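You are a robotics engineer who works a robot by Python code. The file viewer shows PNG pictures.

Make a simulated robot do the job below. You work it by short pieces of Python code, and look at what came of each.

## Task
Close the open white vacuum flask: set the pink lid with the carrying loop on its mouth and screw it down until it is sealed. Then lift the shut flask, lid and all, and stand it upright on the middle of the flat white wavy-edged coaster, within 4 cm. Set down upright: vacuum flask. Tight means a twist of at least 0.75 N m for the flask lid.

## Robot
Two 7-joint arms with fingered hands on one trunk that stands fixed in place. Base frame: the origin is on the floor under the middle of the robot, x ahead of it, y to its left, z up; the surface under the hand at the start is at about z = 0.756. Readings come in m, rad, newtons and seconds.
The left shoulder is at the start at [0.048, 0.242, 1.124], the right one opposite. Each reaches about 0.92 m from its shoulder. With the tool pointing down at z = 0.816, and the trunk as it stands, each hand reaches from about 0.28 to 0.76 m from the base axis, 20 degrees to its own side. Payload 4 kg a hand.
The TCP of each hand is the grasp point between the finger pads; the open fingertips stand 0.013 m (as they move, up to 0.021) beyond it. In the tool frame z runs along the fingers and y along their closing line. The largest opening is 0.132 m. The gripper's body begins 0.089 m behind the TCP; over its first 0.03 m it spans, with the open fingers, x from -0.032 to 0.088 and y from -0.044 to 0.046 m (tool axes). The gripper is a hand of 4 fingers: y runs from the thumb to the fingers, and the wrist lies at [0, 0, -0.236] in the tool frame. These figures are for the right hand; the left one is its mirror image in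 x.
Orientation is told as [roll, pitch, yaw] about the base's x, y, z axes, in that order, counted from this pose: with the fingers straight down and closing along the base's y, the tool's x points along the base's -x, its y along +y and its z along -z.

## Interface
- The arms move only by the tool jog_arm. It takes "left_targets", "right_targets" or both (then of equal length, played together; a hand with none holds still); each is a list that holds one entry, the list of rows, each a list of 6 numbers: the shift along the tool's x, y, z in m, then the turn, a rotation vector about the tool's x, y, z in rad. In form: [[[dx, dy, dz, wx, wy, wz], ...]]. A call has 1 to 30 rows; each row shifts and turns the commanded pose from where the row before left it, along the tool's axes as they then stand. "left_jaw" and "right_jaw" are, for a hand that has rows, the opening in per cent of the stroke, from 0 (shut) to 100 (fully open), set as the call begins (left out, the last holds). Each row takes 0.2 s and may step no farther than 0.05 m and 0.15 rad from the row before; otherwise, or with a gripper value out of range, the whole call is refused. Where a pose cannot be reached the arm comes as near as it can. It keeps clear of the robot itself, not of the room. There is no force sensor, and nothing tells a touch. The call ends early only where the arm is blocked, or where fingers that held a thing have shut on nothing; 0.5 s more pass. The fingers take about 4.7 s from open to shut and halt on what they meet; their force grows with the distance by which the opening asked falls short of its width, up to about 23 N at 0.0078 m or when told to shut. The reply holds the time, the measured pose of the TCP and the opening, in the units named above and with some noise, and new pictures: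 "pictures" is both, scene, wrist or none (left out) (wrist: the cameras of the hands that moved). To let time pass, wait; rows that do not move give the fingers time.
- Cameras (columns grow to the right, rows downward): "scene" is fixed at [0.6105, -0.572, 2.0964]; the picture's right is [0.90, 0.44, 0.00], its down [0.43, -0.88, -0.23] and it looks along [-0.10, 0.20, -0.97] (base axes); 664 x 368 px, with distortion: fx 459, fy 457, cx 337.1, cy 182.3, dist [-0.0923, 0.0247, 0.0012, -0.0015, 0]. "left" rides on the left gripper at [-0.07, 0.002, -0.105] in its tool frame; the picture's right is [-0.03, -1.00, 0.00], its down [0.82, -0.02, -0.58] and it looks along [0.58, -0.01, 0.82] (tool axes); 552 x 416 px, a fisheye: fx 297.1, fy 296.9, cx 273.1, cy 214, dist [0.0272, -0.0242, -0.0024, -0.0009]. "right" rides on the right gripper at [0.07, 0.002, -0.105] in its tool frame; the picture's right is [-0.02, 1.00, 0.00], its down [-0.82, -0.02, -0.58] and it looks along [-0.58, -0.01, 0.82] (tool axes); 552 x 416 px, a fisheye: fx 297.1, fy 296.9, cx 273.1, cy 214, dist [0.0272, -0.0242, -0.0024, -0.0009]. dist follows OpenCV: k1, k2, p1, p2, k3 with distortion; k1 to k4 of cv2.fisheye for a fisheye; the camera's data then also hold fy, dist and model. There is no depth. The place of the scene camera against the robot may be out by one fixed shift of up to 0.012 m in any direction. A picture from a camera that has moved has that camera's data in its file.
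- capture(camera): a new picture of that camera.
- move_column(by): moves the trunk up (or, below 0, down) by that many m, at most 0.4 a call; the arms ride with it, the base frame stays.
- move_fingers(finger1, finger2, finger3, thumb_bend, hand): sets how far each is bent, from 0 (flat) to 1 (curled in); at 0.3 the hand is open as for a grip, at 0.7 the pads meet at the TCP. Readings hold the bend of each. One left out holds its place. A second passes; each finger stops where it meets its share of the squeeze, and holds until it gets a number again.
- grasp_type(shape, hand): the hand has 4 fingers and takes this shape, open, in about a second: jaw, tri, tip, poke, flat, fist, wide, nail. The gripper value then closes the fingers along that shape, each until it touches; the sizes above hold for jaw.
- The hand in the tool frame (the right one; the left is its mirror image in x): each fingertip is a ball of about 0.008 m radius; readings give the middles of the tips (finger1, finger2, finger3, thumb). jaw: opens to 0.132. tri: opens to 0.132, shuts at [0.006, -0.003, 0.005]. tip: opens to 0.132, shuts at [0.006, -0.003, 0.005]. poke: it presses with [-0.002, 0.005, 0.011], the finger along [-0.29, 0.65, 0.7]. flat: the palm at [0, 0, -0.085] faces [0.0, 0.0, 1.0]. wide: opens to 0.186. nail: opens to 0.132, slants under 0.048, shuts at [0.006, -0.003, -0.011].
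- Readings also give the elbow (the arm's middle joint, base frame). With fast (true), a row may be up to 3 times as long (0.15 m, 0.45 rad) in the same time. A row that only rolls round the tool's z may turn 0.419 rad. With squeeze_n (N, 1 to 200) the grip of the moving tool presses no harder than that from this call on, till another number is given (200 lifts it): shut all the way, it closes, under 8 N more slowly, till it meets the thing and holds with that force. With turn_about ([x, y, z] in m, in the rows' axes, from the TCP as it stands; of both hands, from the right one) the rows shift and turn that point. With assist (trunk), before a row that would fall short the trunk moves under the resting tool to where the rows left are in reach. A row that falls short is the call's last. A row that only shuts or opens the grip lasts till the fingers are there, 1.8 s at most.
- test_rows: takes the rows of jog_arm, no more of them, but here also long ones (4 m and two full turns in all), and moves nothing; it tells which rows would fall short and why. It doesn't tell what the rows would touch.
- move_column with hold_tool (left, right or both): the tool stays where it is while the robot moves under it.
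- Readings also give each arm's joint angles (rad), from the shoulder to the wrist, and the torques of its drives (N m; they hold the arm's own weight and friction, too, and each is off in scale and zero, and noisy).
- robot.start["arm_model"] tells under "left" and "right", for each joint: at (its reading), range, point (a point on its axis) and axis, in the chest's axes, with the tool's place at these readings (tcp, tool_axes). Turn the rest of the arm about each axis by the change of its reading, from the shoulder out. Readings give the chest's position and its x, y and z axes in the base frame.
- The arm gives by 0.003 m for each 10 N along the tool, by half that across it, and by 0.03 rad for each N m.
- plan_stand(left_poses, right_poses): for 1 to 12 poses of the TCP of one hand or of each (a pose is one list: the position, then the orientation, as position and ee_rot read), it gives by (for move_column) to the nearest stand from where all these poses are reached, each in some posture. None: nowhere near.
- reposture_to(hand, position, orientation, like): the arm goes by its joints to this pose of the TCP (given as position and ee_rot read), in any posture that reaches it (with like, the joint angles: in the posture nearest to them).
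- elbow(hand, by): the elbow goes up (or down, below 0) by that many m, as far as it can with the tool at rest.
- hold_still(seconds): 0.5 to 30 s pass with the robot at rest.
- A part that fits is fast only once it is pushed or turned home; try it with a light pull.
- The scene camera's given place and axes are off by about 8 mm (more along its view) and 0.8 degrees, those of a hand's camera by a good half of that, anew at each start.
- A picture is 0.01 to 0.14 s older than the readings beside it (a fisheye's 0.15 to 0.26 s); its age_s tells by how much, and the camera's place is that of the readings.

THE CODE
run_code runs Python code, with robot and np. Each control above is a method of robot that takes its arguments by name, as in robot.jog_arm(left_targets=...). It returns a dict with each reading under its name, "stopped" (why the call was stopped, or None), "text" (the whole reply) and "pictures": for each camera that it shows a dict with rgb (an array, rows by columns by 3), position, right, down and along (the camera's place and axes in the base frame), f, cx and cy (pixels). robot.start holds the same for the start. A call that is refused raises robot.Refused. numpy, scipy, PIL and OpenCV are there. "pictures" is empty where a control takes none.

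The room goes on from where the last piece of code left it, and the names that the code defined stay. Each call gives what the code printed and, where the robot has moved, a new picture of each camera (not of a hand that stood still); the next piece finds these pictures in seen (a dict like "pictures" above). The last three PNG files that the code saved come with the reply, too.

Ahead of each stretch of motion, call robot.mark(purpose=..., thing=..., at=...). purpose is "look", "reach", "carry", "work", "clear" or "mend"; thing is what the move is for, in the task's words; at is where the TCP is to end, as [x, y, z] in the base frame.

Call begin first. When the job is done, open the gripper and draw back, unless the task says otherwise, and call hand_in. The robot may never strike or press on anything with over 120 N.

Request:
begin()

```text
The code runs in /workdir/runs/start0.
t: 0.0
left_position: [0.5445, 0.0001, 1.0849]
left_ee_rot: [-0.001, 0.0, -0.001]
left_gripper_width: 0.1319
left_shape: jaw
left_bend: [0.3, 0.3, 0.3, 0.3]
left_fingertips: [[-0.0181, 0.0739, 0.0052], [0.0178, 0.0743, 0.0047], [0.0175, -0.0733, 0.0052], [-0.0177, -0.0738, 0.0046]]
left_joint angles: [1.868, 0.145, -1.251, 1.258, -1.492, 1.955, -0.412]
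left_joint torques: [12.95, 2.27, 8.21, -0.33, 0.17, -0.31, -0.22]
left_elbow: [0.3944, 0.2633, 1.2003]
right_position: [0.2873, -0.4124, 1.0697]
right_ee_rot: [0.0, 0.002, 0.0]
right_gripper_width: 0.1318
right_shape: jaw
right_bend: [0.3, 0.3, 0.3, 0.3]
right_fingertips: [[0.0183, 0.0745, 0.0058], [-0.0182, 0.0739, 0.0043], [-0.0181, -0.0747, 0.0048], [0.0181, -0.0743, 0.0049]]
right_joint angles: [0.567, 2.26, -0.208, 2.262, -0.888, 1.431, 1.976]
right_joint torques: [2.17, 8.66, 5.84, -5.75, 0.06, 0.06, -0.03]
right_elbow: [-0.022, -0.5191, 1.336]
trunk travel left (down, up): [-0.352, 0.404]
chest position: [0.0296, -0.0003, 1.125]
chest axes: [[0.994, -0.0002, -0.1093], [0.0002, 1.0, 0.0], [0.1093, -0.0001, 0.994]]
at 0 s; pictures: scene, right, left
```

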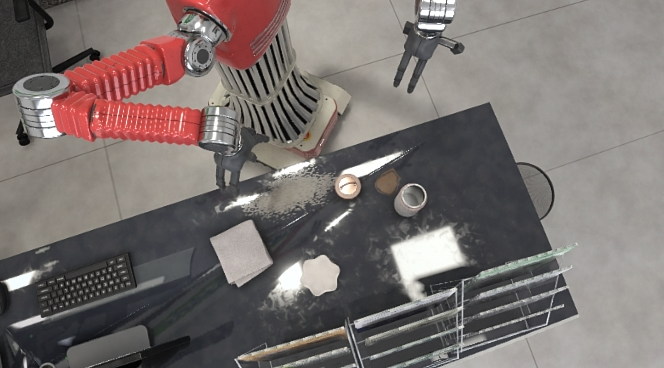

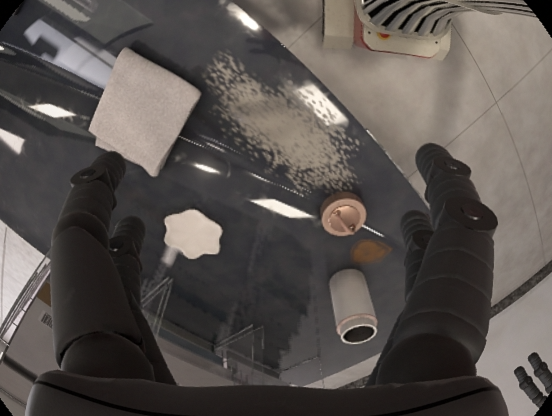

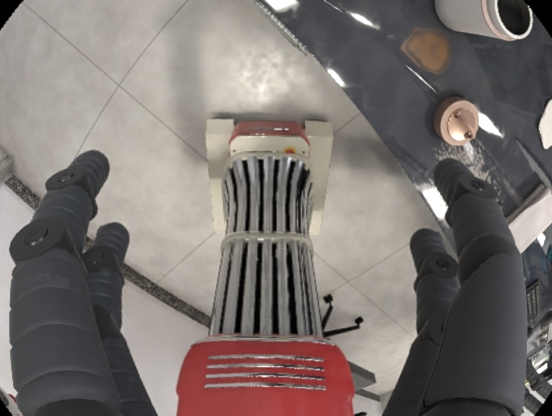

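```python
import cv2, json
from PIL import Image
S=robot.start
print(S.keys())
for k,v in S['pictures'].items():
    print(k,{a:(b if a!='rgb' else b.shape) for a,b in v.items()})
print(json.dumps(S['arm_model'],default=str))
def crop(p,box,sc,name):
    im=Image.fromarray(np.asarray(p['rgb']).astype(np.uint8)).crop(box)
    im=im.resize((im.width*sc,im.height*sc),Image.BICUBIC); im.save(name)
P0=S['pictures']
crop(P0['scene'],(290,150,450,310),6,'a.png')
crop(P0['right'],(290,180,420,360),6,'b.png')
crop(P0['left'],(390,0,552,170),6,'c.png')
```

```text
dict_keys(['stopped', 'text', 't', 'left_position', 'left_ee_rot', 'left_gripper_width', 'left_shape', 'left_bend', 'left_fingertips', 'left_joint angles', 'left_joint torques', 'left_elbow', 'right_position', 'right_ee_rot', 'right_gripper_width', 'right_shape', 'right_bend', 'right_fingertips', 'right_joint angles', 'right_joint torques', 'right_elbow', 'trunk travel left (down, up)', 'chest position', 'chest axes', 'pictures', 'arm_model'])
scene {'position': array([ 0.6105, -0.572 ,  2.0964]), 'right': array([0.8987, 0.4386, 0.    ]), 'down': array([ 0.4273, -0.8755, -0.2256]), 'along': array([-0.099 ,  0.2028, -0.9742]), 'f': 459.0, 'cx': 337.1, 'cy': 182.3, 'fy': 457.0, 'dist': array([-0.0923,  0.0247,  0.0012, -0.0015,  0.    ]), 'model': 'radial', 'age_s': 0.103, 'rgb': (368, 664, 3)}
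right {'position': array([ 0.2181, -0.4118,  1.176 ]), 'right': array([2.640e-02, 9.997e-01, 1.000e-04]), 'down': array([ 0.8168, -0.0216,  0.5765]), 'along': array([ 0.5763, -0.0152, -0.8171]), 'f': 297.1, 'cx': 273.1, 'cy': 214.0, 'fy': 296.9, 'dist': array([ 0.0272, -0.0242, -0.0024, -0.0009]), 'model': 'fisheye', 'age_s': 0.191, 'rgb': (416, 552, 3)}
left {'position': array([0.6122, 0.0032, 1.19  ]), 'right': array([ 0.0272, -0.9997, -0.0015]), 'down': array([-0.8155, -0.0231,  0.5783]), 'along': array([-0.5782, -0.0145, -0.8158]), 'f': 297.1, 'cx': 273.1, 'cy': 214.0, 'fy': 296.9, 'dist': array([ 0.0272, -0.0242, -0.0024, -0.0009]), 'model': 'fisheye', 'age_s': 0.226, 'rgb': (416, 552, 3)}
{"left": {"at": [1.86698, 0.14434, -1.25158, 1.25856, -1.49191, 1.95442, -0.41103], "range": [[-1.15192, 2.96706], [-0.40143, 2.56563], [-2.56563, 2.56563], [0.03491, 2.51327], [-2.86234, 2.86234], [-2.00713, 2.00713], [-3.00197, 3.00197]], "point": [[0.019, 0.1705, 0.0014], [0.019, 0.2424, 0.0014], [0.1194, 0.2577, 0.0321], [0.3548, 0.2643, 0.1143], [0.4164, 0.1887, 0.1627], [0.4891, 0.0, 0.2543], [0.4951, 0.0, 0.1996]], "axis": [[0.0, -1.0, 0.0], [-0.2926, 0.0, 0.9562], [-0.9463, -0.1438, -0.2896], [0.321, -0.3106, -0.8947], [-0.3275, 0.85, -0.4126], [0.9112, 0.3997, 0.1001], [-0.1092, 0.0, 0.994]], "slides": [false, false, false, false, false, false, false], "tcp": [0.5149, 0.0, 0.0193], "tool_axes": [[-0.994, -0.0001, -0.1092], [-0.0001, 1.0, 0.0], [0.1092, 0.0, -0.994]]}, "right": {"at": [0.56706, 2.26003, -0.20717, 2.2623, -0.88802, 1.43065, 1.97659], "range": [[-1.15192, 2.96706], [-0.40143, 2.56563], [-2.56563, 2.56563], [0.03491, 2.51327], [-2.86234, 2.86234], [-2.00713, 2.00713], [-3.00197, 3.00197]], "point": [[0.019, -0.1704, 0.0014], [0.019, -0.2423, 0.0014], [-0.0173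, -0.3242, 0.0583], [-0.0738, -0.5192, 0.2031], [0.032, -0.4993, 0.2195], [0.236, -0.4124, 0.2107], [0.242, -0.4124, 0.156]], "axis": [[0.0, -1.0, 0.0], [-0.8431, 0.0, -0.5377], [-0.342, -0.7717, 0.5362], [-0.2327, 0.6224, 0.7473], [0.9194, 0.3914, -0.0397], [-0.3929, 0.9186, -0.0431], [0.109, 0.0, -0.994]], "slides": [false, false, false, false, false, false, false], "tcp": [0.2618, -0.4124, -0.0243], "tool_axes": [[-0.994, -0.0006, -0.109], [-0.0006, 1.0, 0.0], [0.109, 0.0, -0.994]]}}
at 0 s; pictures: a.png, b.png, c.png
```

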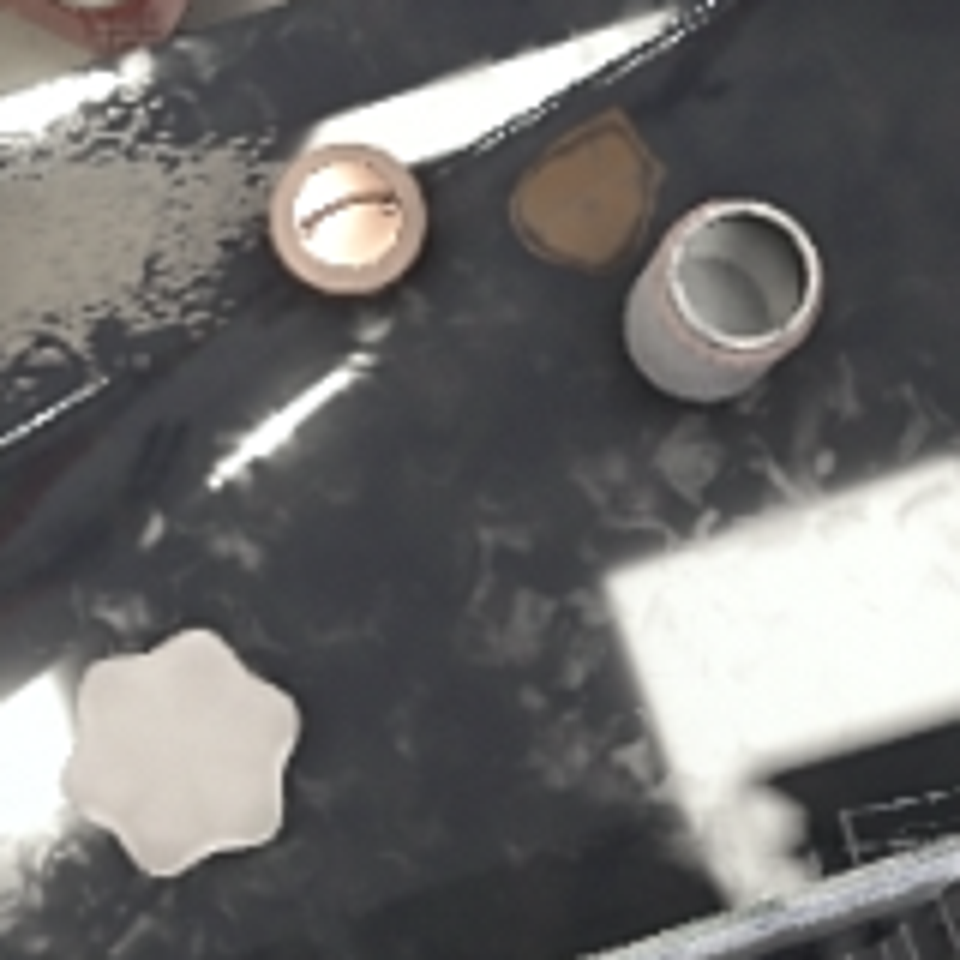

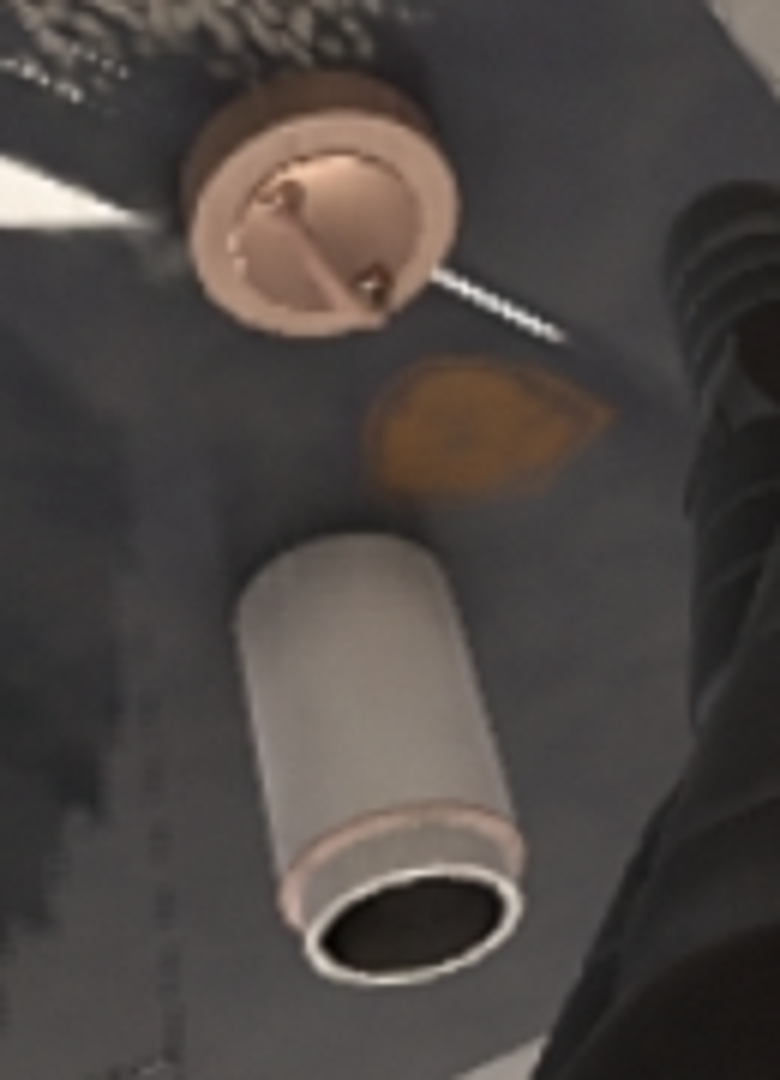

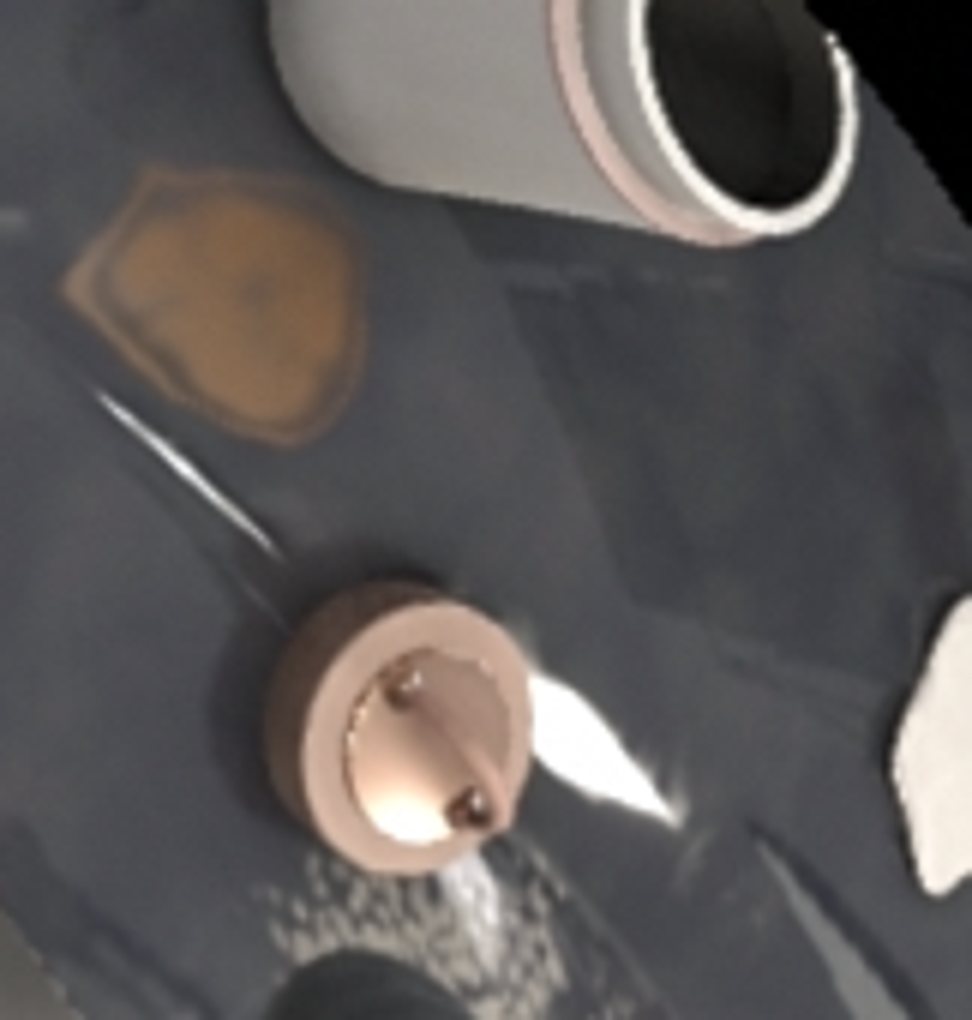

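```python
from scipy.spatial.transform import Rotation as Rot
from scipy.optimize import least_squares
np.set_printoptions(precision=4,suppress=True,linewidth=160)
def Kmat(p): return np.array([[p['f'],0,p['cx']],[0,p['fy'],p['cy']],[0,0,1.]])
def Rc(p): return np.array([p['right'],p['down'],p['along']],float)
def ray(p,uv):
    uv=np.asarray(uv,float).reshape(-1,1,2)
    if p['model']=='fisheye': n=cv2.fisheye.undistortPoints(uv,Kmat(p),np.asarray(p['dist'],float))
    else: n=cv2.undistortPoints(uv,Kmat(p),np.asarray(p['dist'],float))
    n=np.c_[n.reshape(-1,2),np.ones(len(uv))]@Rc(p)
    return n/np.linalg.norm(n,axis=1)[:,None]
def proj(p,X):
    X=(np.asarray(X,float).reshape(-1,3)-p['position'])@Rc(p).T
    if p['model']=='fisheye':
        r=np.hypot(X[:,0],X[:,1]); th=np.arctan2(r,X[:,2]); k=p['dist']
        td=th*(1+k[0]*th**2+k[1]*th**4+k[2]*th**6+k[3]*th**8)
        s=td/np.maximum(r,1e-12)
        return np.c_[p['f']*X[:,0]*s+p['cx'],p['fy']*X[:,1]*s+p['cy']]
    return cv2.projectPoints(X.reshape(-1,1,3),np.zeros(3),np.zeros(3),Kmat(p),np.asarray(p['dist'],float))[0].reshape(-1,2)
def onz(p,uv,z):
    d=ray(p,uv); t=(z-p['position'][2])/d[:,2]
    return p['position']+d*t[:,None]
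def tri(obs):
    A=np.zeros((3,3));b=np.zeros(3)
    for p,uv in obs:
        d=ray(p,uv)[0]; M=np.eye(3)-np.outer(d,d); A+=M; b+=M@p['position']
    X=np.linalg.solve(A,b)
    return X,[ (proj(p,X)[0]-uv).round(1) for p,uv in obs]
def c2(x,y,box,sc): return np.array([box[0]+(x+.5)/sc-.5,box[1]+(y+.5)/sc-.5])
sc_,r_,l_=P0['scene'],P0['right'],P0['left']
A=lambda x,y:c2(x,y,(290,150),6);B=lambda x,y:c2(x,y,(290,180),6);C=lambda x,y:c2(x,y,(390,0),6)
print('lid top',tri([(sc_,A(349,214)),(r_,B(324,223)),(l_,C(417,736))]))
print('lid top RL',tri([(r_,B(324,223)),(l_,C(417,736))]))
print('mouth',tri([(sc_,A(743,274)),(r_,B(413,924)),(l_,C(745,70))]))
print('mouth RL',tri([(r_,B(413,924)),(l_,C(745,70))]))
print('stain tip',tri([(sc_,A(618,107)),(r_,B(620,410)),(l_,C(60,290))]))
print('stain tip RL',tri([(r_,B(620,410)),(l_,C(60,290))]))
print('coaster',tri([(sc_,A(181,753)),(r_,[193,233])]))
print(onz(sc_,A(181,753),.76),onz(r_,[193,233],.76))
print('desk corners',onz(sc_,[[489,102],[0,260],[578,316]],.756))
```

```text
lid top (array([ 0.5087, -0.2966,  0.7779]), [array([-0.7,  1.4]), array([2.5, 0.5]), array([-0.3,  0.1])])
lid top RL (array([ 0.5088, -0.2998,  0.7754]), [array([ 0.3, -0.4]), array([ 0.4, -0.2])])
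mouth (array([ 0.6901, -0.2665,  0.8943]), [array([0.4, 1.1]), array([1. , 0.8]), array([-1. ,  1.8])])
mouth RL (array([ 0.6927, -0.2683,  0.8923]), [array([-0.4,  0.7]), array([-0.9,  0.3])])
stain tip (array([ 0.605 , -0.1796,  0.7553]), [array([-0.3,  0.6]), array([0.9, 0.2]), array([-0.3, -0. ])])
stain tip RL (array([ 0.6052, -0.1808,  0.7541]), [array([ 0.1, -0.1]), array([ 0.2, -0.1])])
coaster (array([ 0.5492, -0.5643,  0.763 ]), [array([-0.8,  0.6]), array([1.5, 0.5])])
[[ 0.5502 -0.5617  0.76  ]] [[ 0.5504 -0.568   0.76  ]]
desk corners [[ 0.7923  0.1547  0.756 ]
 [-0.3326 -0.9544  0.756 ]
 [ 1.277  -0.3448  0.756 ]]
at 0 s; pictures: none, as the robot has not moved
```

```python
from PIL import ImageDraw
def cap(cam,n=1):
    ps=[]
    for i in range(n):
        r=robot.capture(camera=cam); ps.append(r['pictures'][cam])
    p=dict(ps[-1]); p['rgb']=np.mean([np.asarray(q['rgb'],float) for q in ps],0)
    for k in ['position','right','down','along']: p[k]=np.mean([q[k] for q in ps],0)
    return p,r
PA={}
for c in ['scene','right','left']:
    PA[c],r=cap(c,4); print(c,r.get('t'),PA[c]['position'],PA[c]['along'],PA[c]['right'])
print(r['text'])
def circ(c,r,n=120,R=None):
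    a=np.linspace(0,2*np.pi,n); X=np.c_[r*np.cos(a),r*np.sin(a),0*a]
    if R is not None: X=X@R.T
    return X+np.asarray(c)
def over(p,box,sc,name,curves=(),pts=(),gamma=1.0):
    a=np.clip(np.asarray(p['rgb'],float),0,255); a=255*(a/255)**gamma
    im=Image.fromarray(a.round().astype(np.uint8)).crop(box)
    im=im.resize((im.width*sc,im.height*sc),Image.BICUBIC); d=ImageDraw.Draw(im)
    cols=['lime','cyan','red','yellow','magenta','blue','orange']
    for i,X in enumerate(curves):
        uv=(proj(p,X)-np.array(box[:2])+.5)*sc-.5
        for u in uv: d.ellipse([u[0]-1,u[1]-1,u[0]+1,u[1]+1],fill=cols[i%7])
    for X in pts:
        u=((proj(p,X)-np.array(box[:2])+.5)*sc-.5)[0]; d.ellipse([u[0]-3,u[1]-3,u[0]+3,u[1]+3],outline='red')
    im.save(name)
cv=[circ([.5088,-.299,.777],.037),circ([.5088,-.299,.756],.037),circ([.692,-.268,.893],.032),circ([.692,-.268,.876],.037),circ([.692,-.268,.756],.037)]
over(PA['scene'],(325,160,440,230),9,'a.png',cv)
over(PA['right'],(290,180,420,360),6,'b.png',cv,gamma=.7)
over(PA['left'],(390,0,552,170),6,'c.png',cv,gamma=.7)
```

```text
scene None [ 0.6105 -0.572   2.0964] [-0.099   0.2028 -0.9742] [0.8987 0.4386 0.    ]
right None [ 0.2181 -0.4118  1.176 ] [ 0.5763 -0.0152 -0.8171] [0.0264 0.9997 0.0001]
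left None [0.6122 0.0032 1.19  ] [-0.5782 -0.0145 -0.8158] [ 0.0272 -0.9997 -0.0015]
taken
at 0 s; pictures: a.png, b.png, c.png
```

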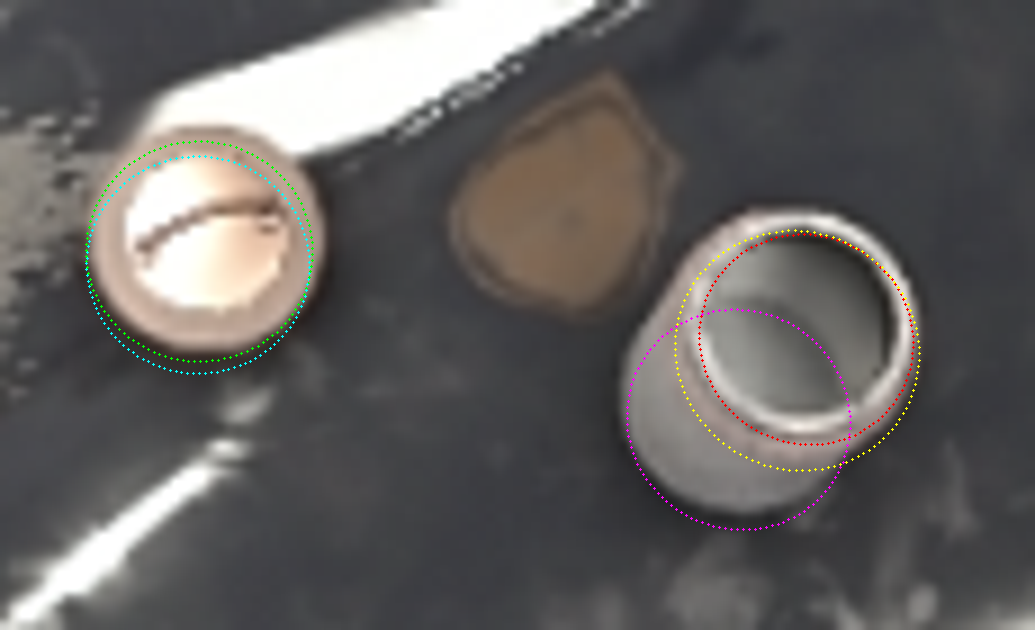

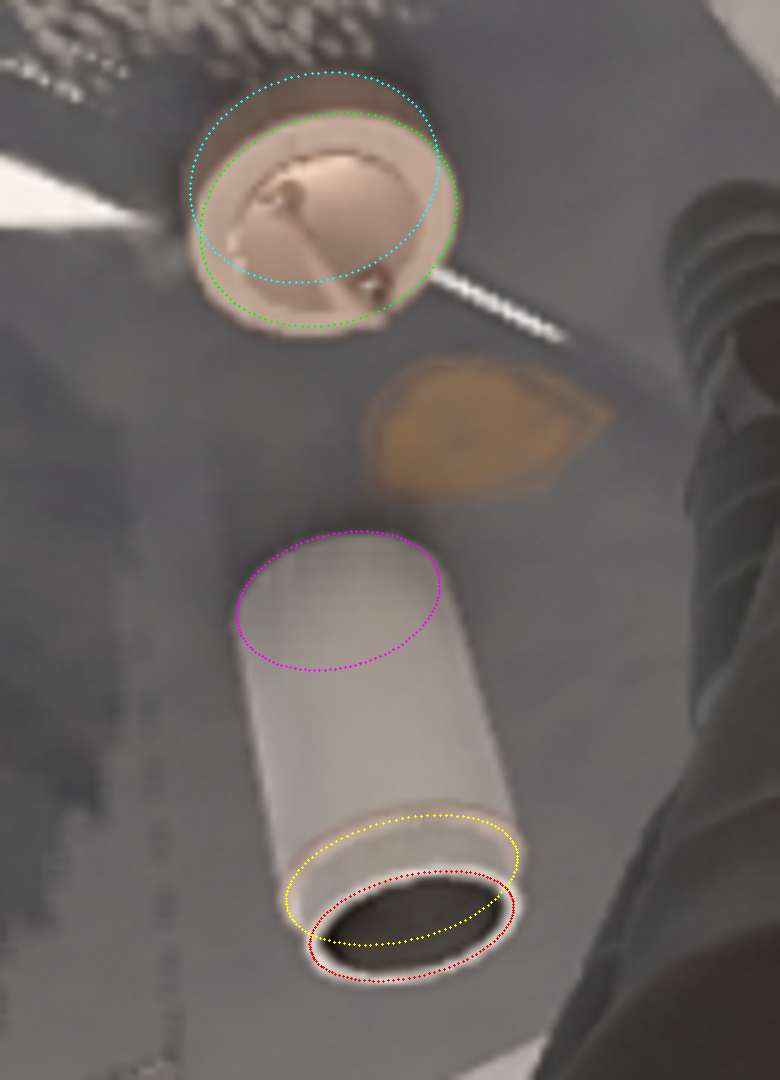

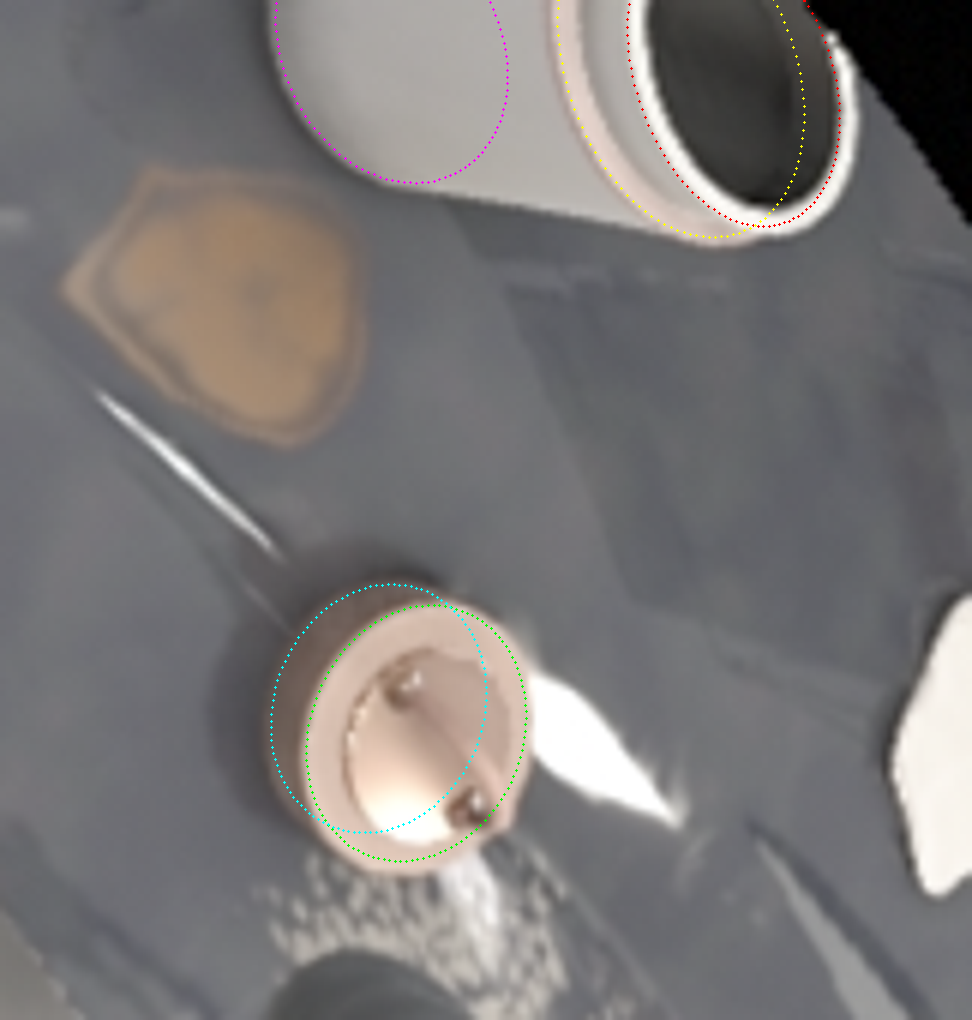

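```python
over(PA['scene'],(200,210,600,368),4,'a.png')
over(PA['right'],(0,180,420,416),3,'b.png',gamma=.55)
over(PA['left'],(400,80,552,416),3,'c.png',gamma=.7)
```

```text
at 0 s; pictures: a.png, b.png, c.png
```

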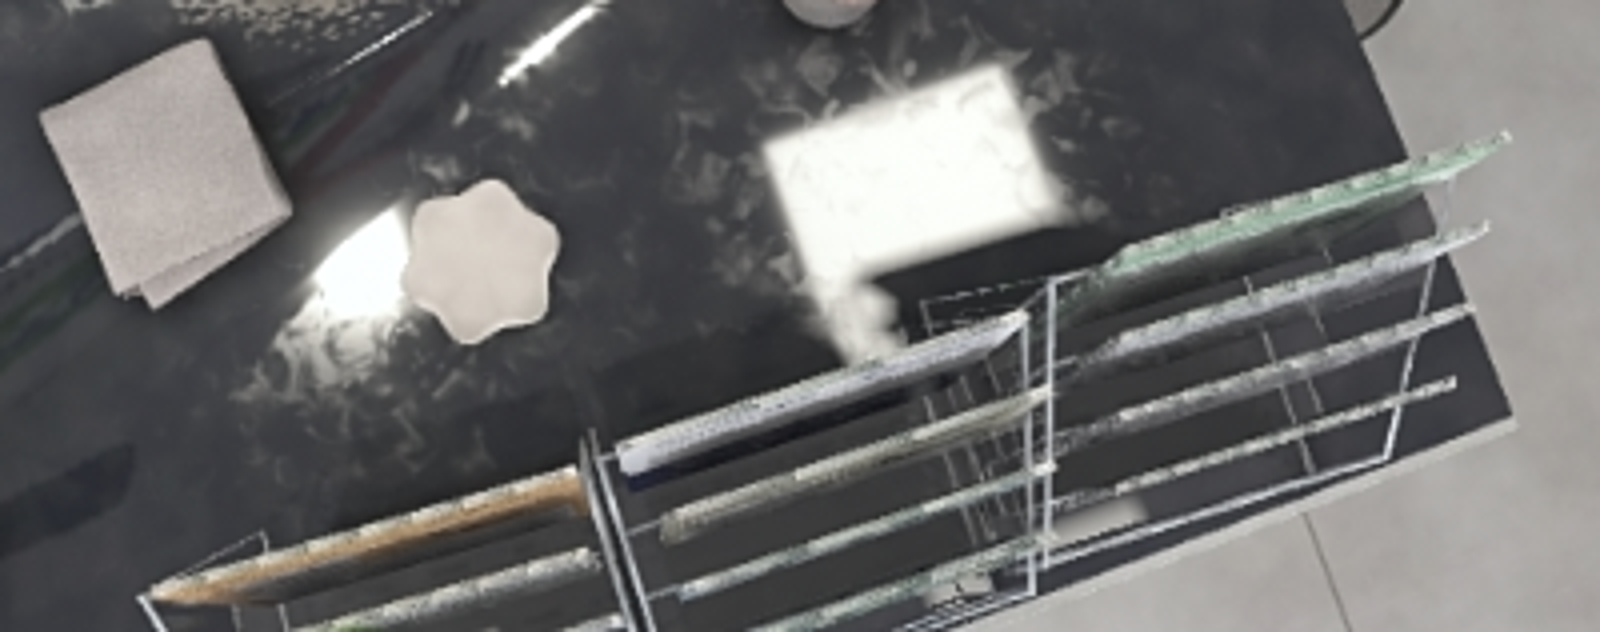

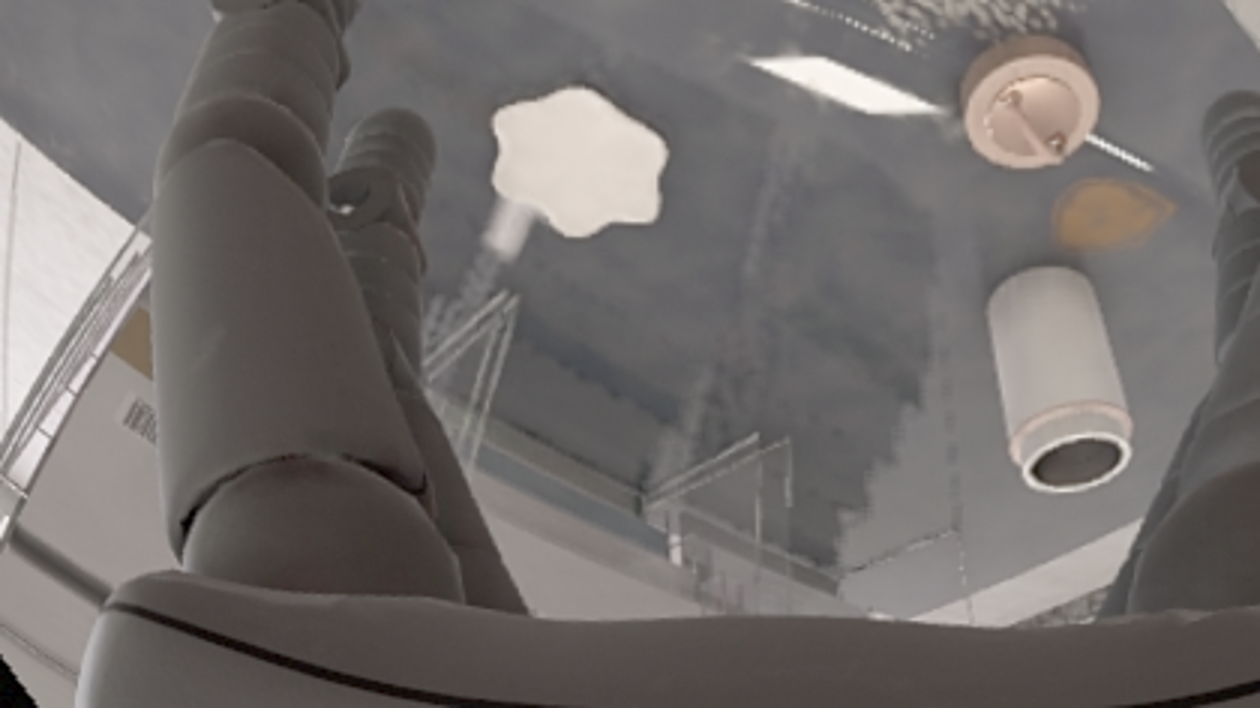

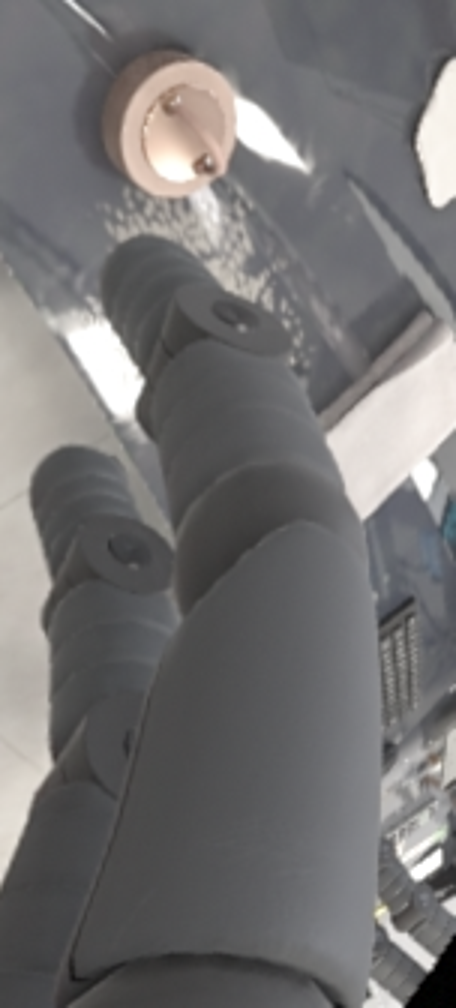

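```python
print(onz(sc_,[c2(590,430,(200,210),4),c2(925,302,(200,210),4)],.756), onz(r_,[c2(510,293,(0,180),3),c2(775,437,(0,180),3)],.756))
print(onz(sc_,[c2(620,445,(200,210),4),c2(1020,312,(200,210),4),c2(150,585,(200,210),4),c2(1505,135,(200,210),4)],1.1))
R0=np.diag([-1.,1,-1])
def Rof(rpy): return Rot.from_euler('xyz',rpy).as_matrix()@R0
def rpyof(R): return Rot.from_matrix(R@R0.T).as_euler('xyz')
AM=S['arm_model']
def fk(h,q,chest=None,full=False):
    m=AM[h]; R=np.eye(3); t=np.zeros(3); pts=[];axs=[]
    for i in range(7):
        a=np.array(m['axis'][i]);a=a/np.linalg.norm(a);p=np.array(m['point'][i])
        pts.append(R@p+t);axs.append(R@a)
        Ri=Rot.from_rotvec(a*(q[i]-m['at'][i])).as_matrix()
        t=t+R@(p-Ri@p); R=R@Ri
    cp,cR=chest if chest is not None else CH
    P=cp+cR@(R@np.array(m['tcp'])+t); RR=cR@R@np.array(m['tool_axes']).T
    if full: return P,RR,np.array(pts)@cR.T+cp,np.array(axs)@cR.T
    return P,RR
def chest(r): return np.array(r['chest position']),np.array(r['chest axes']).T
CH=chest(S)
for h in ['left','right']:
    P,R,pts,axs=fk(h,S[h+'_joint angles'],full=True); print(P,rpyof(R),'\n',pts)
def ik(h,P,R,q0,ch=None,w=0.01):
    lo,hi=np.array(AM[h]['range']).T
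    def f(q):
        p,r=fk(h,q,ch); return np.r_[p-P,0.3*Rot.from_matrix(r@R.T).as_rotvec(),w*(q-q0)]
    s=least_squares(f,np.clip(q0,lo+1e-4,hi-1e-4),bounds=(lo,hi)); return s.x,np.linalg.norm(s.fun[:6])
def rows_from(poses,P,R):
    out=[]
    for p,r in poses:
        out.append(np.r_[R.T@(np.array(p)-P),Rot.from_matrix(R.T@r).as_rotvec()].tolist()); P,R=np.array(p),r
    return out
LID=np.array([.5090,-.2995]); FL=np.array([.692,-.268]); CO=np.array([.550,-.567])
PL,RL=np.array(S['left_position']),Rof(S['left_ee_rot']); PR,RR=np.array(S['right_position']),Rof(S['right_ee_rot'])
for yaw in [-30,-40,-55,-70]:
  for pit in [-90,-80,-70]:
    Rg=Rof([0,np.radians(pit),np.radians(yaw)]); pg=np.r_[FL,.825]
    r=robot.test_rows(left_targets=[rows_from([(pg-0.12*Rg[:,2],Rg),(pg+0.005*Rg[:,2],Rg)],PL,RL)])
    print(yaw,pit,r['text'])
```

```text
[[ 0.6721 -0.6333  0.756 ]
 [ 0.85   -0.4483  0.756 ]] [[ 0.6766 -0.6484  0.756 ]
 [ 0.8547 -0.4664  0.756 ]]
[[ 0.6738 -0.6176  1.1   ]
 [ 0.837  -0.4628  1.1   ]
 [ 0.4858 -0.7896  1.1   ]
 [ 1.0472 -0.2572  1.1   ]]
[0.5438 0.     1.0886] [-0.0002 -0.0007  0.    ] 
 [[0.0487 0.1702 1.1243]
 [0.0487 0.2421 1.1243]
 [0.1518 0.2574 1.144 ]
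 [0.3947 0.2642 1.2002]
 [0.4613 0.1886 1.2417]
 [0.5436 0.0001 1.325 ]
 [0.5437 0.0001 1.27  ]]
[ 0.287  -0.4129  1.0721] [0.0003 0.0011 0.0003] 
 [[ 0.0486 -0.1707  1.1243]
 [ 0.0486 -0.2426  1.1243]
 [ 0.0187 -0.3245  1.1848]
 [-0.0216 -0.5195  1.3349]
 [ 0.0853 -0.4997  1.3396]
 [ 0.2872 -0.413   1.3085]
 [ 0.2872 -0.413   1.2535]]
-30 -90 left hand would fall short: row 1, 2 (row 1: the arm would meet the robot's body; short by 0.074 m and 0.367 rad; the last pose is in reach with the trunk moved by -0.05 m; with assist the robot looks for a place from which the rows are in reach)
left fingertips at the last pose, as now bent (base frame): [[0.736, -0.209, 0.845], [0.736, -0.209, 0.809], [0.663, -0.337, 0.809], [0.663, -0.337, 0.845]]
-30 -80 left hand would fall short: row 1, 2 (row 1: joint 5 at its end (1 is at the shoulder); short by 0.043 m and 0.192 rad; another posture of the arm reaches the last pose; with assist the robot looks for a place from which the rows are in reach)
left fingertips at the last pose, as now bent (base frame): [[0.739, -0.21, 0.843], [0.734, -0.207, 0.808], [0.66, -0.335, 0.808], [0.665, -0.338, 0.843]]
-30 -70 left hand would fall short: row 1, 2 (row 1: joint 5 at its end (1 is at the shoulder); short by 0.007 m and 0.035 rad; another posture of the arm reaches the last pose; with assist the robot looks for a place from which the rows are in reach)
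left fingertips at the last pose, as now bent (base frame): [[0.741, -0.211, 0.841], [0.731, -0.205, 0.807], [0.657, -0.333, 0.807], [0.667, -0.34, 0.841]]
-40 -90 left hand would fall short: row 1, 2 (row 1: joint 5 at its end (1 is at the shoulder); short by 0.1 m and 0.506 rad; the last pose is in reach with the trunk moved by -0.1 m; with assist the robot looks for a place from which the rows are in reach)
left fingertips at the last pose, as now bent (base frame): [[0.746, -0.217, 0.845], [0.746, -0.217, 0.809], [0.651, -0.331, 0.809], [0.651, -0.331, 0.845]]
-40 -80 left hand would fall short: row 1, 2 (row 1: joint 5 at its end (1 is at the shoulder); short by 0.068 m and 0.332 rad; another posture of the arm reaches the last pose; with assist the robot looks for a place from which the rows are in reach)
left fingertips at the last pose, as now bent (base frame): [[0.748, -0.219, 0.843], [0.743, -0.215, 0.808], [0.648, -0.329, 0.808], [0.653, -0.333, 0.843]]
-40 -70 left hand would fall short: row 1, 2 (row 1: joint 5 at its end (1 is at the shoulder); short by 0.032 m and 0.14 rad; another posture of the arm reaches the last pose; with assist the robot looks for a place from which the rows are in reach)
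left fingertips at the last pose, as now bent (base frame): [[0.75, -0.221, 0.841], [0.741, -0.213, 0.807], [0.646, -0.326, 0.807], [0.655, -0.334, 0.841]]
-55 -90 every row is in reach
left fingertips at the last pose, as now bent (base frame): [[0.757, -0.233, 0.845], [0.757, -0.233, 0.809], [0.636, -0.318, 0.809], [0.636, -0.318, 0.845]]
-55 -80 every row is in reach
left fingertips at the last pose, as now bent (base frame): [[0.759, -0.236, 0.843], [0.755, -0.231, 0.808], [0.634, -0.316, 0.808], [0.638, -0.321, 0.843]]
-55 -70 every row is in reach
left fingertips at the last pose, as now bent (base frame): [[0.76, -0.238, 0.841], [0.753, -0.228, 0.807], [0.632, -0.313, 0.807], [0.639, -0.323, 0.841]]
-70 -90 left hand would fall short: row 2 (row 2: the arm is stretched; short by 0.026 m and 0.0 rad; the last pose is in reach with the trunk moved by -0.15 m; with assist the robot looks for a place from which the rows are in reach)
left fingertips at the last pose, as now bent (base frame): [[0.764, -0.252, 0.845], [0.764, -0.252, 0.809], [0.625, -0.302, 0.809], [0.625, -0.303, 0.845]]
-70 -80 left hand would fall short: row 2 (row 2: the arm is stretched; short by 0.006 m and 0.0 rad; the last pose is in reach with the trunk moved by -0.15 m; with assist the robot looks for a place from which the rows are in reach)
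left fingertips at the last pose, as now bent (base frame): [[0.765, -0.255, 0.843], [0.763, -0.249, 0.808], [0.624, -0.299, 0.808], [0.626, -0.305, 0.843]]
-70 -70 every row is in reach
left fingertips at the last pose, as now bent (base frame): [[0.766, -0.257, 0.841], [0.761, -0.245, 0.807], [0.622, -0.296, 0.807], [0.627, -0.308, 0.841]]
at 0 s; pictures: scene
```

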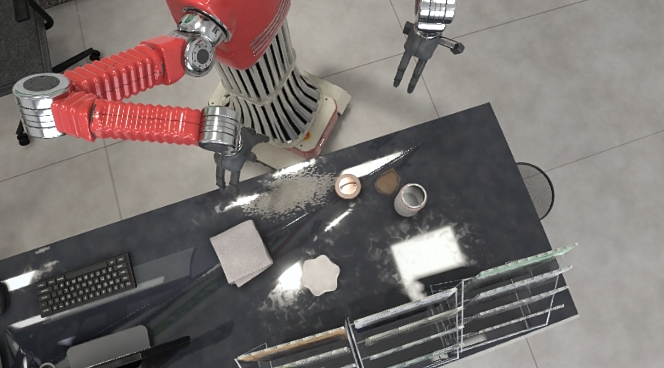

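```python
from scipy.spatial.transform import Slerp
def follow(h,poses,q,ch=None,show=True):
    q=np.array(q,float)
    for p,R in poses:
        q,e=ik(h,np.array(p),R,q,ch)
    if show: print(h,q,'err',round(e,4),'elbow',fk(h,q,ch,full=True)[2][3])
    return q
def lin(p0,R0_,p1,R1,n):
    s=Slerp([0,1],Rot.from_matrix([R0_,R1]))
    return [(np.array(p0)+(np.array(p1)-p0)*t,s(t).as_matrix()) for t in np.linspace(0,1,n+1)[1:]]
def yawpath(p0,y0,p1,y1,n):
    return [(np.array(p0)+(np.array(p1)-p0)*t,Rof([0,0,y0+(y1-y0)*t])) for t in np.linspace(0,1,n+1)[1:]]
Rg=Rof([0,np.radians(-84),np.radians(-55)]); pg=np.r_[FL,.825]
ql=follow('left',lin(PL,RL,pg-.1*Rg[:,2],Rg,20),S['left_joint angles'])
ql=follow('left',lin(pg-.1*Rg[:,2],Rg,pg,Rg,8),ql)
qr=follow('right',yawpath(PR,0,np.r_[LID,.88],0,20),S['right_joint angles'])
qr=follow('right',yawpath(np.r_[LID,.88],0,np.r_[LID,.78],0,6),qr)
qr=follow('right',yawpath(np.r_[LID,.78],0,np.r_[FL,.90],0,16),qr)
qr=follow('right',yawpath(np.r_[FL,.90],0,np.r_[CO,.90],0,16),qr)
for y1 in [2.0,2.5,3.0,3.5,4.0,4.5]:
    ps=yawpath(PR,0,np.r_[LID,.88],y1,8)+yawpath(np.r_[LID,.88],y1,np.r_[LID,.78],y1,1)+yawpath(np.r_[LID,.78],y1,np.r_[FL,.95],y1,2)+yawpath(np.r_[FL,.95],y1,np.r_[FL,.90],y1,1)+yawpath(np.r_[FL,.90],y1,np.r_[FL,.90],y1-6.4,16)
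    print(y1,robot.test_rows(right_targets=[rows_from(ps,PR,RR)])['text'].split('\n')[0])
```

```text
left [ 0.9029  0.1634 -1.1851  1.3286 -2.8623  0.1108 -1.0662] err 0.0002 elbow [0.309  0.2714 0.8848]
left [ 1.0883 -0.1739 -1.3167  0.71   -2.8095 -0.1398 -0.9903] err 0.0002 elbow [0.3379 0.1515 0.9395]
right [-0.6846  2.551   0.383   1.8306 -0.9703  0.8663  2.1913] err 0.0 elbow [ 0.2826 -0.4299  1.3144]
right [-0.9227  2.5656  0.3952  1.7805 -1.1284  0.7091  2.2903] err 0.0 elbow [ 0.3232 -0.4253  1.2554]
right [-1.1519  2.5656  1.0284  1.1819 -1.1896  1.2628  2.0624] err 0.0398 elbow [ 0.3495 -0.413   1.204 ]
right [-1.0037  2.0697  0.8585  1.1936 -1.2555  1.3759  1.5843] err 0.0 elbow [ 0.2276 -0.5419  1.1901]
2.0 right hand would fall short: row 11, 12, 13, 14, 15, 16, 17, 18, 19, 20, 21, 22, 23, 24, 25, 26, 27, 28 (row 11: joint 1, 2 at its end (1 is at the shoulder); short by 0.065 m and 0.0 rad; another posture of the arm reaches the last pose; with assist the robot looks for a place from which the rows are in reach)
2.5 right hand would fall short: row 11, 12, 13, 14, 15, 16, 17, 18, 19, 20, 21, 22, 23, 24, 25, 26, 27, 28 (row 11: joint 1, 2 at its end (1 is at the shoulder); short by 0.064 m and 0.0 rad; another posture of the arm reaches the last pose; with assist the robot looks for a place from which the rows are in reach)
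3.0 right hand would fall short: row 11, 12, 13, 14, 15, 16, 17, 18, 19, 20, 21, 22, 23, 24, 25, 26, 27, 28 (row 11: joint 1, 2 at its end (1 is at the shoulder); short by 0.064 m and 0.0 rad; another posture of the arm reaches the last pose; with assist the robot looks for a place from which the rows are in reach)
3.5 right hand would fall short: row 11, 12, 13, 14, 15, 16, 17, 18, 19, 20, 21, 22, 23, 24, 25, 26, 27, 28 (row 11: joint 1, 2 at its end (1 is at the shoulder); short by 0.064 m and 0.0 rad; another posture of the arm reaches the last pose; with assist the robot looks for a place from which the rows are in reach)
4.0 right hand would fall short: row 11, 12, 13, 14, 15, 16, 17, 18, 19, 20, 21, 22, 23, 24, 25, 26, 27, 28 (row 11: joint 1, 2 at its end (1 is at the shoulder); short by 0.065 m and 0.0 rad; another posture of the arm reaches the last pose; with assist the robot looks for a place from which the rows are in reach)
4.5 right hand would fall short: row 11, 12, 13, 14, 15, 16, 17, 18, 19, 20, 21, 22, 23, 24, 25, 26, 27, 28 (row 11: joint 1, 2 at its end (1 is at the shoulder); short by 0.065 m and 0.0 rad; another posture of the arm reaches the last pose; with assist the robot looks for a place from which the rows are in reach)
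at 0 s; pictures: scene
```

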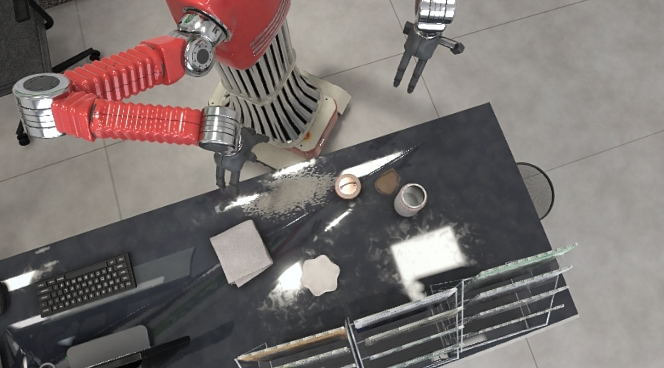

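```python
q0r=np.array(S['right_joint angles'])
for seed in ([1.5,.7,-1.5,1.8,-1.5,1.5,-2.5],[1.9,.7,-1.8,1.8,-1.4,1.3,-2.5],[2.2,.7,-2.1,1.8,-1.3,1.1,-2.5]):
  for y1 in [3.3,3.6]:
    q=np.array(seed)
    for k in range(3): q,e=ik('right',np.r_[LID,.90],Rof([0,0,y1]),q)
    print('---',y1,q,e,fk('right',q,full=True)[2][3])
    qa=q.copy()
    q=follow('right',yawpath(np.r_[LID,.90],y1,np.r_[LID,.78],y1,6),q)
    q=follow('right',yawpath(np.r_[LID,.78],y1,np.r_[FL,.94],y1,16),q)
    q=follow('right',yawpath(np.r_[FL,.94],y1,np.r_[FL,.90],y1,3),q)
    q=follow('right',yawpath(np.r_[FL,.90],y1,np.r_[CO,.90],y1,16),q)
  for t in np.linspace(0,1,7):
    P,R,pts,_=fk('right',q0r+(qa-q0r)*t,full=True); print('   ',round(t,2),P,R[:,2],pts[3])
```

```text
--- 3.3 [ 1.6276  0.9888 -1.469   1.8298 -1.5835  1.6345 -0.8903] 1.3551064005212181e-08 [ 0.2684 -0.5211  1.116 ]
right [ 1.4434  0.9652 -1.5628  1.7803 -1.7423  1.4174 -0.9016] err 0.0 elbow [ 0.2689 -0.5158  1.0715]
right [ 1.726   0.4417 -1.4833  0.8424 -1.6112  1.6785 -1.3289] err 0.0002 elbow [ 0.3809 -0.366   1.1424]
right [ 1.6678  0.4496 -1.4943  0.8581 -1.6256  1.6179 -1.3226] err 0.0 elbow [ 0.3804 -0.3686  1.1227]
right [ 1.6452  1.1437 -1.4799  1.1933 -1.6061  1.621  -1.6813] err 0.0 elbow [ 0.223  -0.5517  1.1211]
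--- 3.6 [ 1.6283  0.9889 -1.4699  1.8298 -1.5832  1.6341 -1.1902] 1.1256088589502153e-08 [ 0.2684 -0.5211  1.1161]
right [ 1.4441  0.9652 -1.5638  1.7803 -1.742   1.417  -1.2015] err 0.0 elbow [ 0.269  -0.5158  1.0716]
right [ 1.7263  0.4417 -1.484   0.8424 -1.6106  1.6782 -1.6289] err 0.0002 elbow [ 0.3809 -0.366   1.1425]
right [ 1.6681  0.4496 -1.495   0.8581 -1.625   1.6176 -1.6225] err 0.0 elbow [ 0.3804 -0.3686  1.1228]
right [ 1.6458  1.1438 -1.4808  1.1933 -1.6058  1.6207 -1.9812] err 0.0 elbow [ 0.223  -0.5517  1.1212]
    0.0 [ 0.287  -0.4129  1.0721] [-0.0011  0.0003 -0.9999] [-0.0216 -0.5195  1.3349]
    0.17 [ 0.308  -0.4387  1.0395] [ 0.0523  0.1304 -0.99  ] [-0.0185 -0.5624  1.2629]
    0.33 [ 0.3389 -0.4415  0.9967] [ 0.0636  0.2294 -0.9712] [ 0.0111 -0.5886  1.1942]
    0.5 [ 0.3785 -0.4212  0.9547] [ 0.0391  0.2802 -0.9591] [ 0.0632 -0.5969  1.1394]
    0.67 [ 0.4224 -0.384   0.9219] [-0.0013  0.2649 -0.9643] [ 0.1301 -0.5876  1.1061]
    0.83 [ 0.4663 -0.3399  0.9029] [-0.0259  0.1711 -0.9849] [ 0.2019 -0.5616  1.0984]
    1.0 [ 0.509  -0.2995  0.9   ] [-0.      0.0001 -0.9999] [ 0.2684 -0.5211  1.1161]
--- 3.3 [ 1.9967  0.9593 -1.9529  1.8298 -1.4255  1.4108 -0.9051] 2.190060942226664e-08 [ 0.2673 -0.5157  1.1839]
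right [ 1.795   0.9165 -2.0368  1.7803 -1.5787  1.1904 -0.8805] err 0.0 elbow [ 0.2856 -0.5064  1.1378]
right [ 1.8763  0.4273 -1.8693  0.8425 -1.2941  1.5314 -1.3464] err 0.0002 elbow [ 0.3779 -0.3623  1.1807]
right [ 1.8208  0.4334 -1.8807  0.8581 -1.3093  1.4682 -1.3381] err 0.0 elbow [ 0.3798 -0.3645  1.1618]
right [ 1.9428  1.1255 -1.9476  1.1933 -1.4151  1.4846 -1.6895] err 0.0 elbow [ 0.2235 -0.5494  1.1597]
--- 3.6 [ 1.9857  0.9618 -1.9382  1.8298 -1.4308  1.418  -1.204 ] 1.7796622988172015e-08 [ 0.2673 -0.5162  1.1818]
right [ 1.7848  0.9195 -2.0226  1.7803 -1.5842  1.1978 -1.1805] err 0.0 elbow [ 0.2851 -0.507   1.1357]
right [ 1.872   0.4284 -1.8579  0.8425 -1.3036  1.5356 -1.6452] err 0.0002 elbow [ 0.378  -0.3626  1.1795]
right [ 1.8164  0.4346 -1.8694  0.8581 -1.3188  1.4726 -1.6369] err 0.0 elbow [ 0.3798 -0.3648  1.1607]
right [ 1.9341  1.127  -1.9336  1.1933 -1.4211  1.4889 -1.9888] err 0.0 elbow [ 0.2235 -0.5496  1.1585]
    0.0 [ 0.287  -0.4129  1.0721] [-0.0011  0.0003 -0.9999] [-0.0216 -0.5195  1.3349]
    0.17 [ 0.3082 -0.4346  1.0337] [ 0.0716  0.1895 -0.9792] [-0.0253 -0.5641  1.2553]
    0.33 [ 0.3425 -0.4258  0.9861] [ 0.087   0.3323 -0.9391] [ 0.0065 -0.5901  1.1828]
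    0.5 [ 0.3852 -0.3909  0.9436] [ 0.0496  0.4026 -0.914 ] [ 0.0662 -0.597   1.1328]
    0.67 [ 0.428  -0.3449  0.9134] [-0.0092  0.3763 -0.9264] [ 0.1401 -0.5854  1.1154]
    0.83 [ 0.4677 -0.3084  0.8973] [-0.0401  0.2396 -0.97  ] [ 0.212  -0.5575  1.1332]
    1.0 [ 0.509  -0.2995  0.9   ] [-0.      0.0001 -0.9999] [ 0.2673 -0.5162  1.1818]
--- 3.3 [ 2.3448  0.7935 -2.4582  1.8299 -1.1923  1.1239 -0.9853] 4.12280925167183e-08 [ 0.2694 -0.481   1.2671]
right [ 2.1061  0.7354 -2.5147  1.7803 -1.3372  0.8947 -0.9192] err 0.0 elbow [ 0.3087 -0.4664  1.215 ]
right [ 2.0086  0.3627 -2.2451  0.8426 -0.9674  1.3963 -1.4102] err 0.0002 elbow [ 0.3757 -0.3456  1.2156]
right [ 1.9543  0.3666 -2.2554  0.8581 -0.981   1.3305 -1.4014] err 0.0 elbow [ 0.3798 -0.3471  1.1973]
right [ 2.2097  1.0363 -2.4236  1.1933 -1.1757  1.3253 -1.7351] err 0.0 elbow [ 0.2308 -0.5366  1.2041]
--- 3.6 [ 2.3069  0.8236 -2.397   1.8299 -1.2291  1.1641 -1.2687] 3.087083741898999e-08 [ 0.2688 -0.4878  1.2559]
right [ 2.0731  0.7668 -2.457   1.7803 -1.3757  0.9364 -1.2077] err 0.0 elbow [ 0.3054 -0.4739  1.205 ]
right [ 1.994   0.3731 -2.1998  0.8426 -1.0085  1.4118 -1.6998] err 0.0002 elbow [ 0.376  -0.3483  1.2116]
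right [ 1.9396  0.3772 -2.2103  0.8581 -1.0224  1.3463 -1.691 ] err 0.0 elbow [ 0.3798 -0.3499  1.1933]
right [ 2.1808  1.052  -2.3653  1.1933 -1.2099  1.3467 -2.0263] err 0.0 elbow [ 0.2293 -0.539   1.1982]
    0.0 [ 0.287  -0.4129  1.0721] [-0.0011  0.0003 -0.9999] [-0.0216 -0.5195  1.3349]
    0.17 [ 0.3117 -0.4233  1.0254] [ 0.0885  0.2706 -0.9586] [-0.0268 -0.5683  1.2436]
    0.33 [ 0.3527 -0.3929  0.9743] [ 0.0973  0.4657 -0.8796] [ 0.0152 -0.5936  1.1652]
    0.5 [ 0.3972 -0.3349  0.9341] [ 0.0303  0.5501 -0.8346] [ 0.0893 -0.5952  1.1226]
    0.67 [ 0.4335 -0.2789  0.9057] [-0.0543  0.4996 -0.8645] [ 0.1719 -0.5754  1.1272]
    0.83 [ 0.4664 -0.2593  0.8885] [-0.0789  0.3087 -0.9479] [ 0.2381 -0.5382  1.1762]
    1.0 [ 0.509  -0.2995  0.9   ] [-0.      0.0001 -0.9999] [ 0.2688 -0.4878  1.2559]
at 0 s; pictures: none, as the robot has not moved
```

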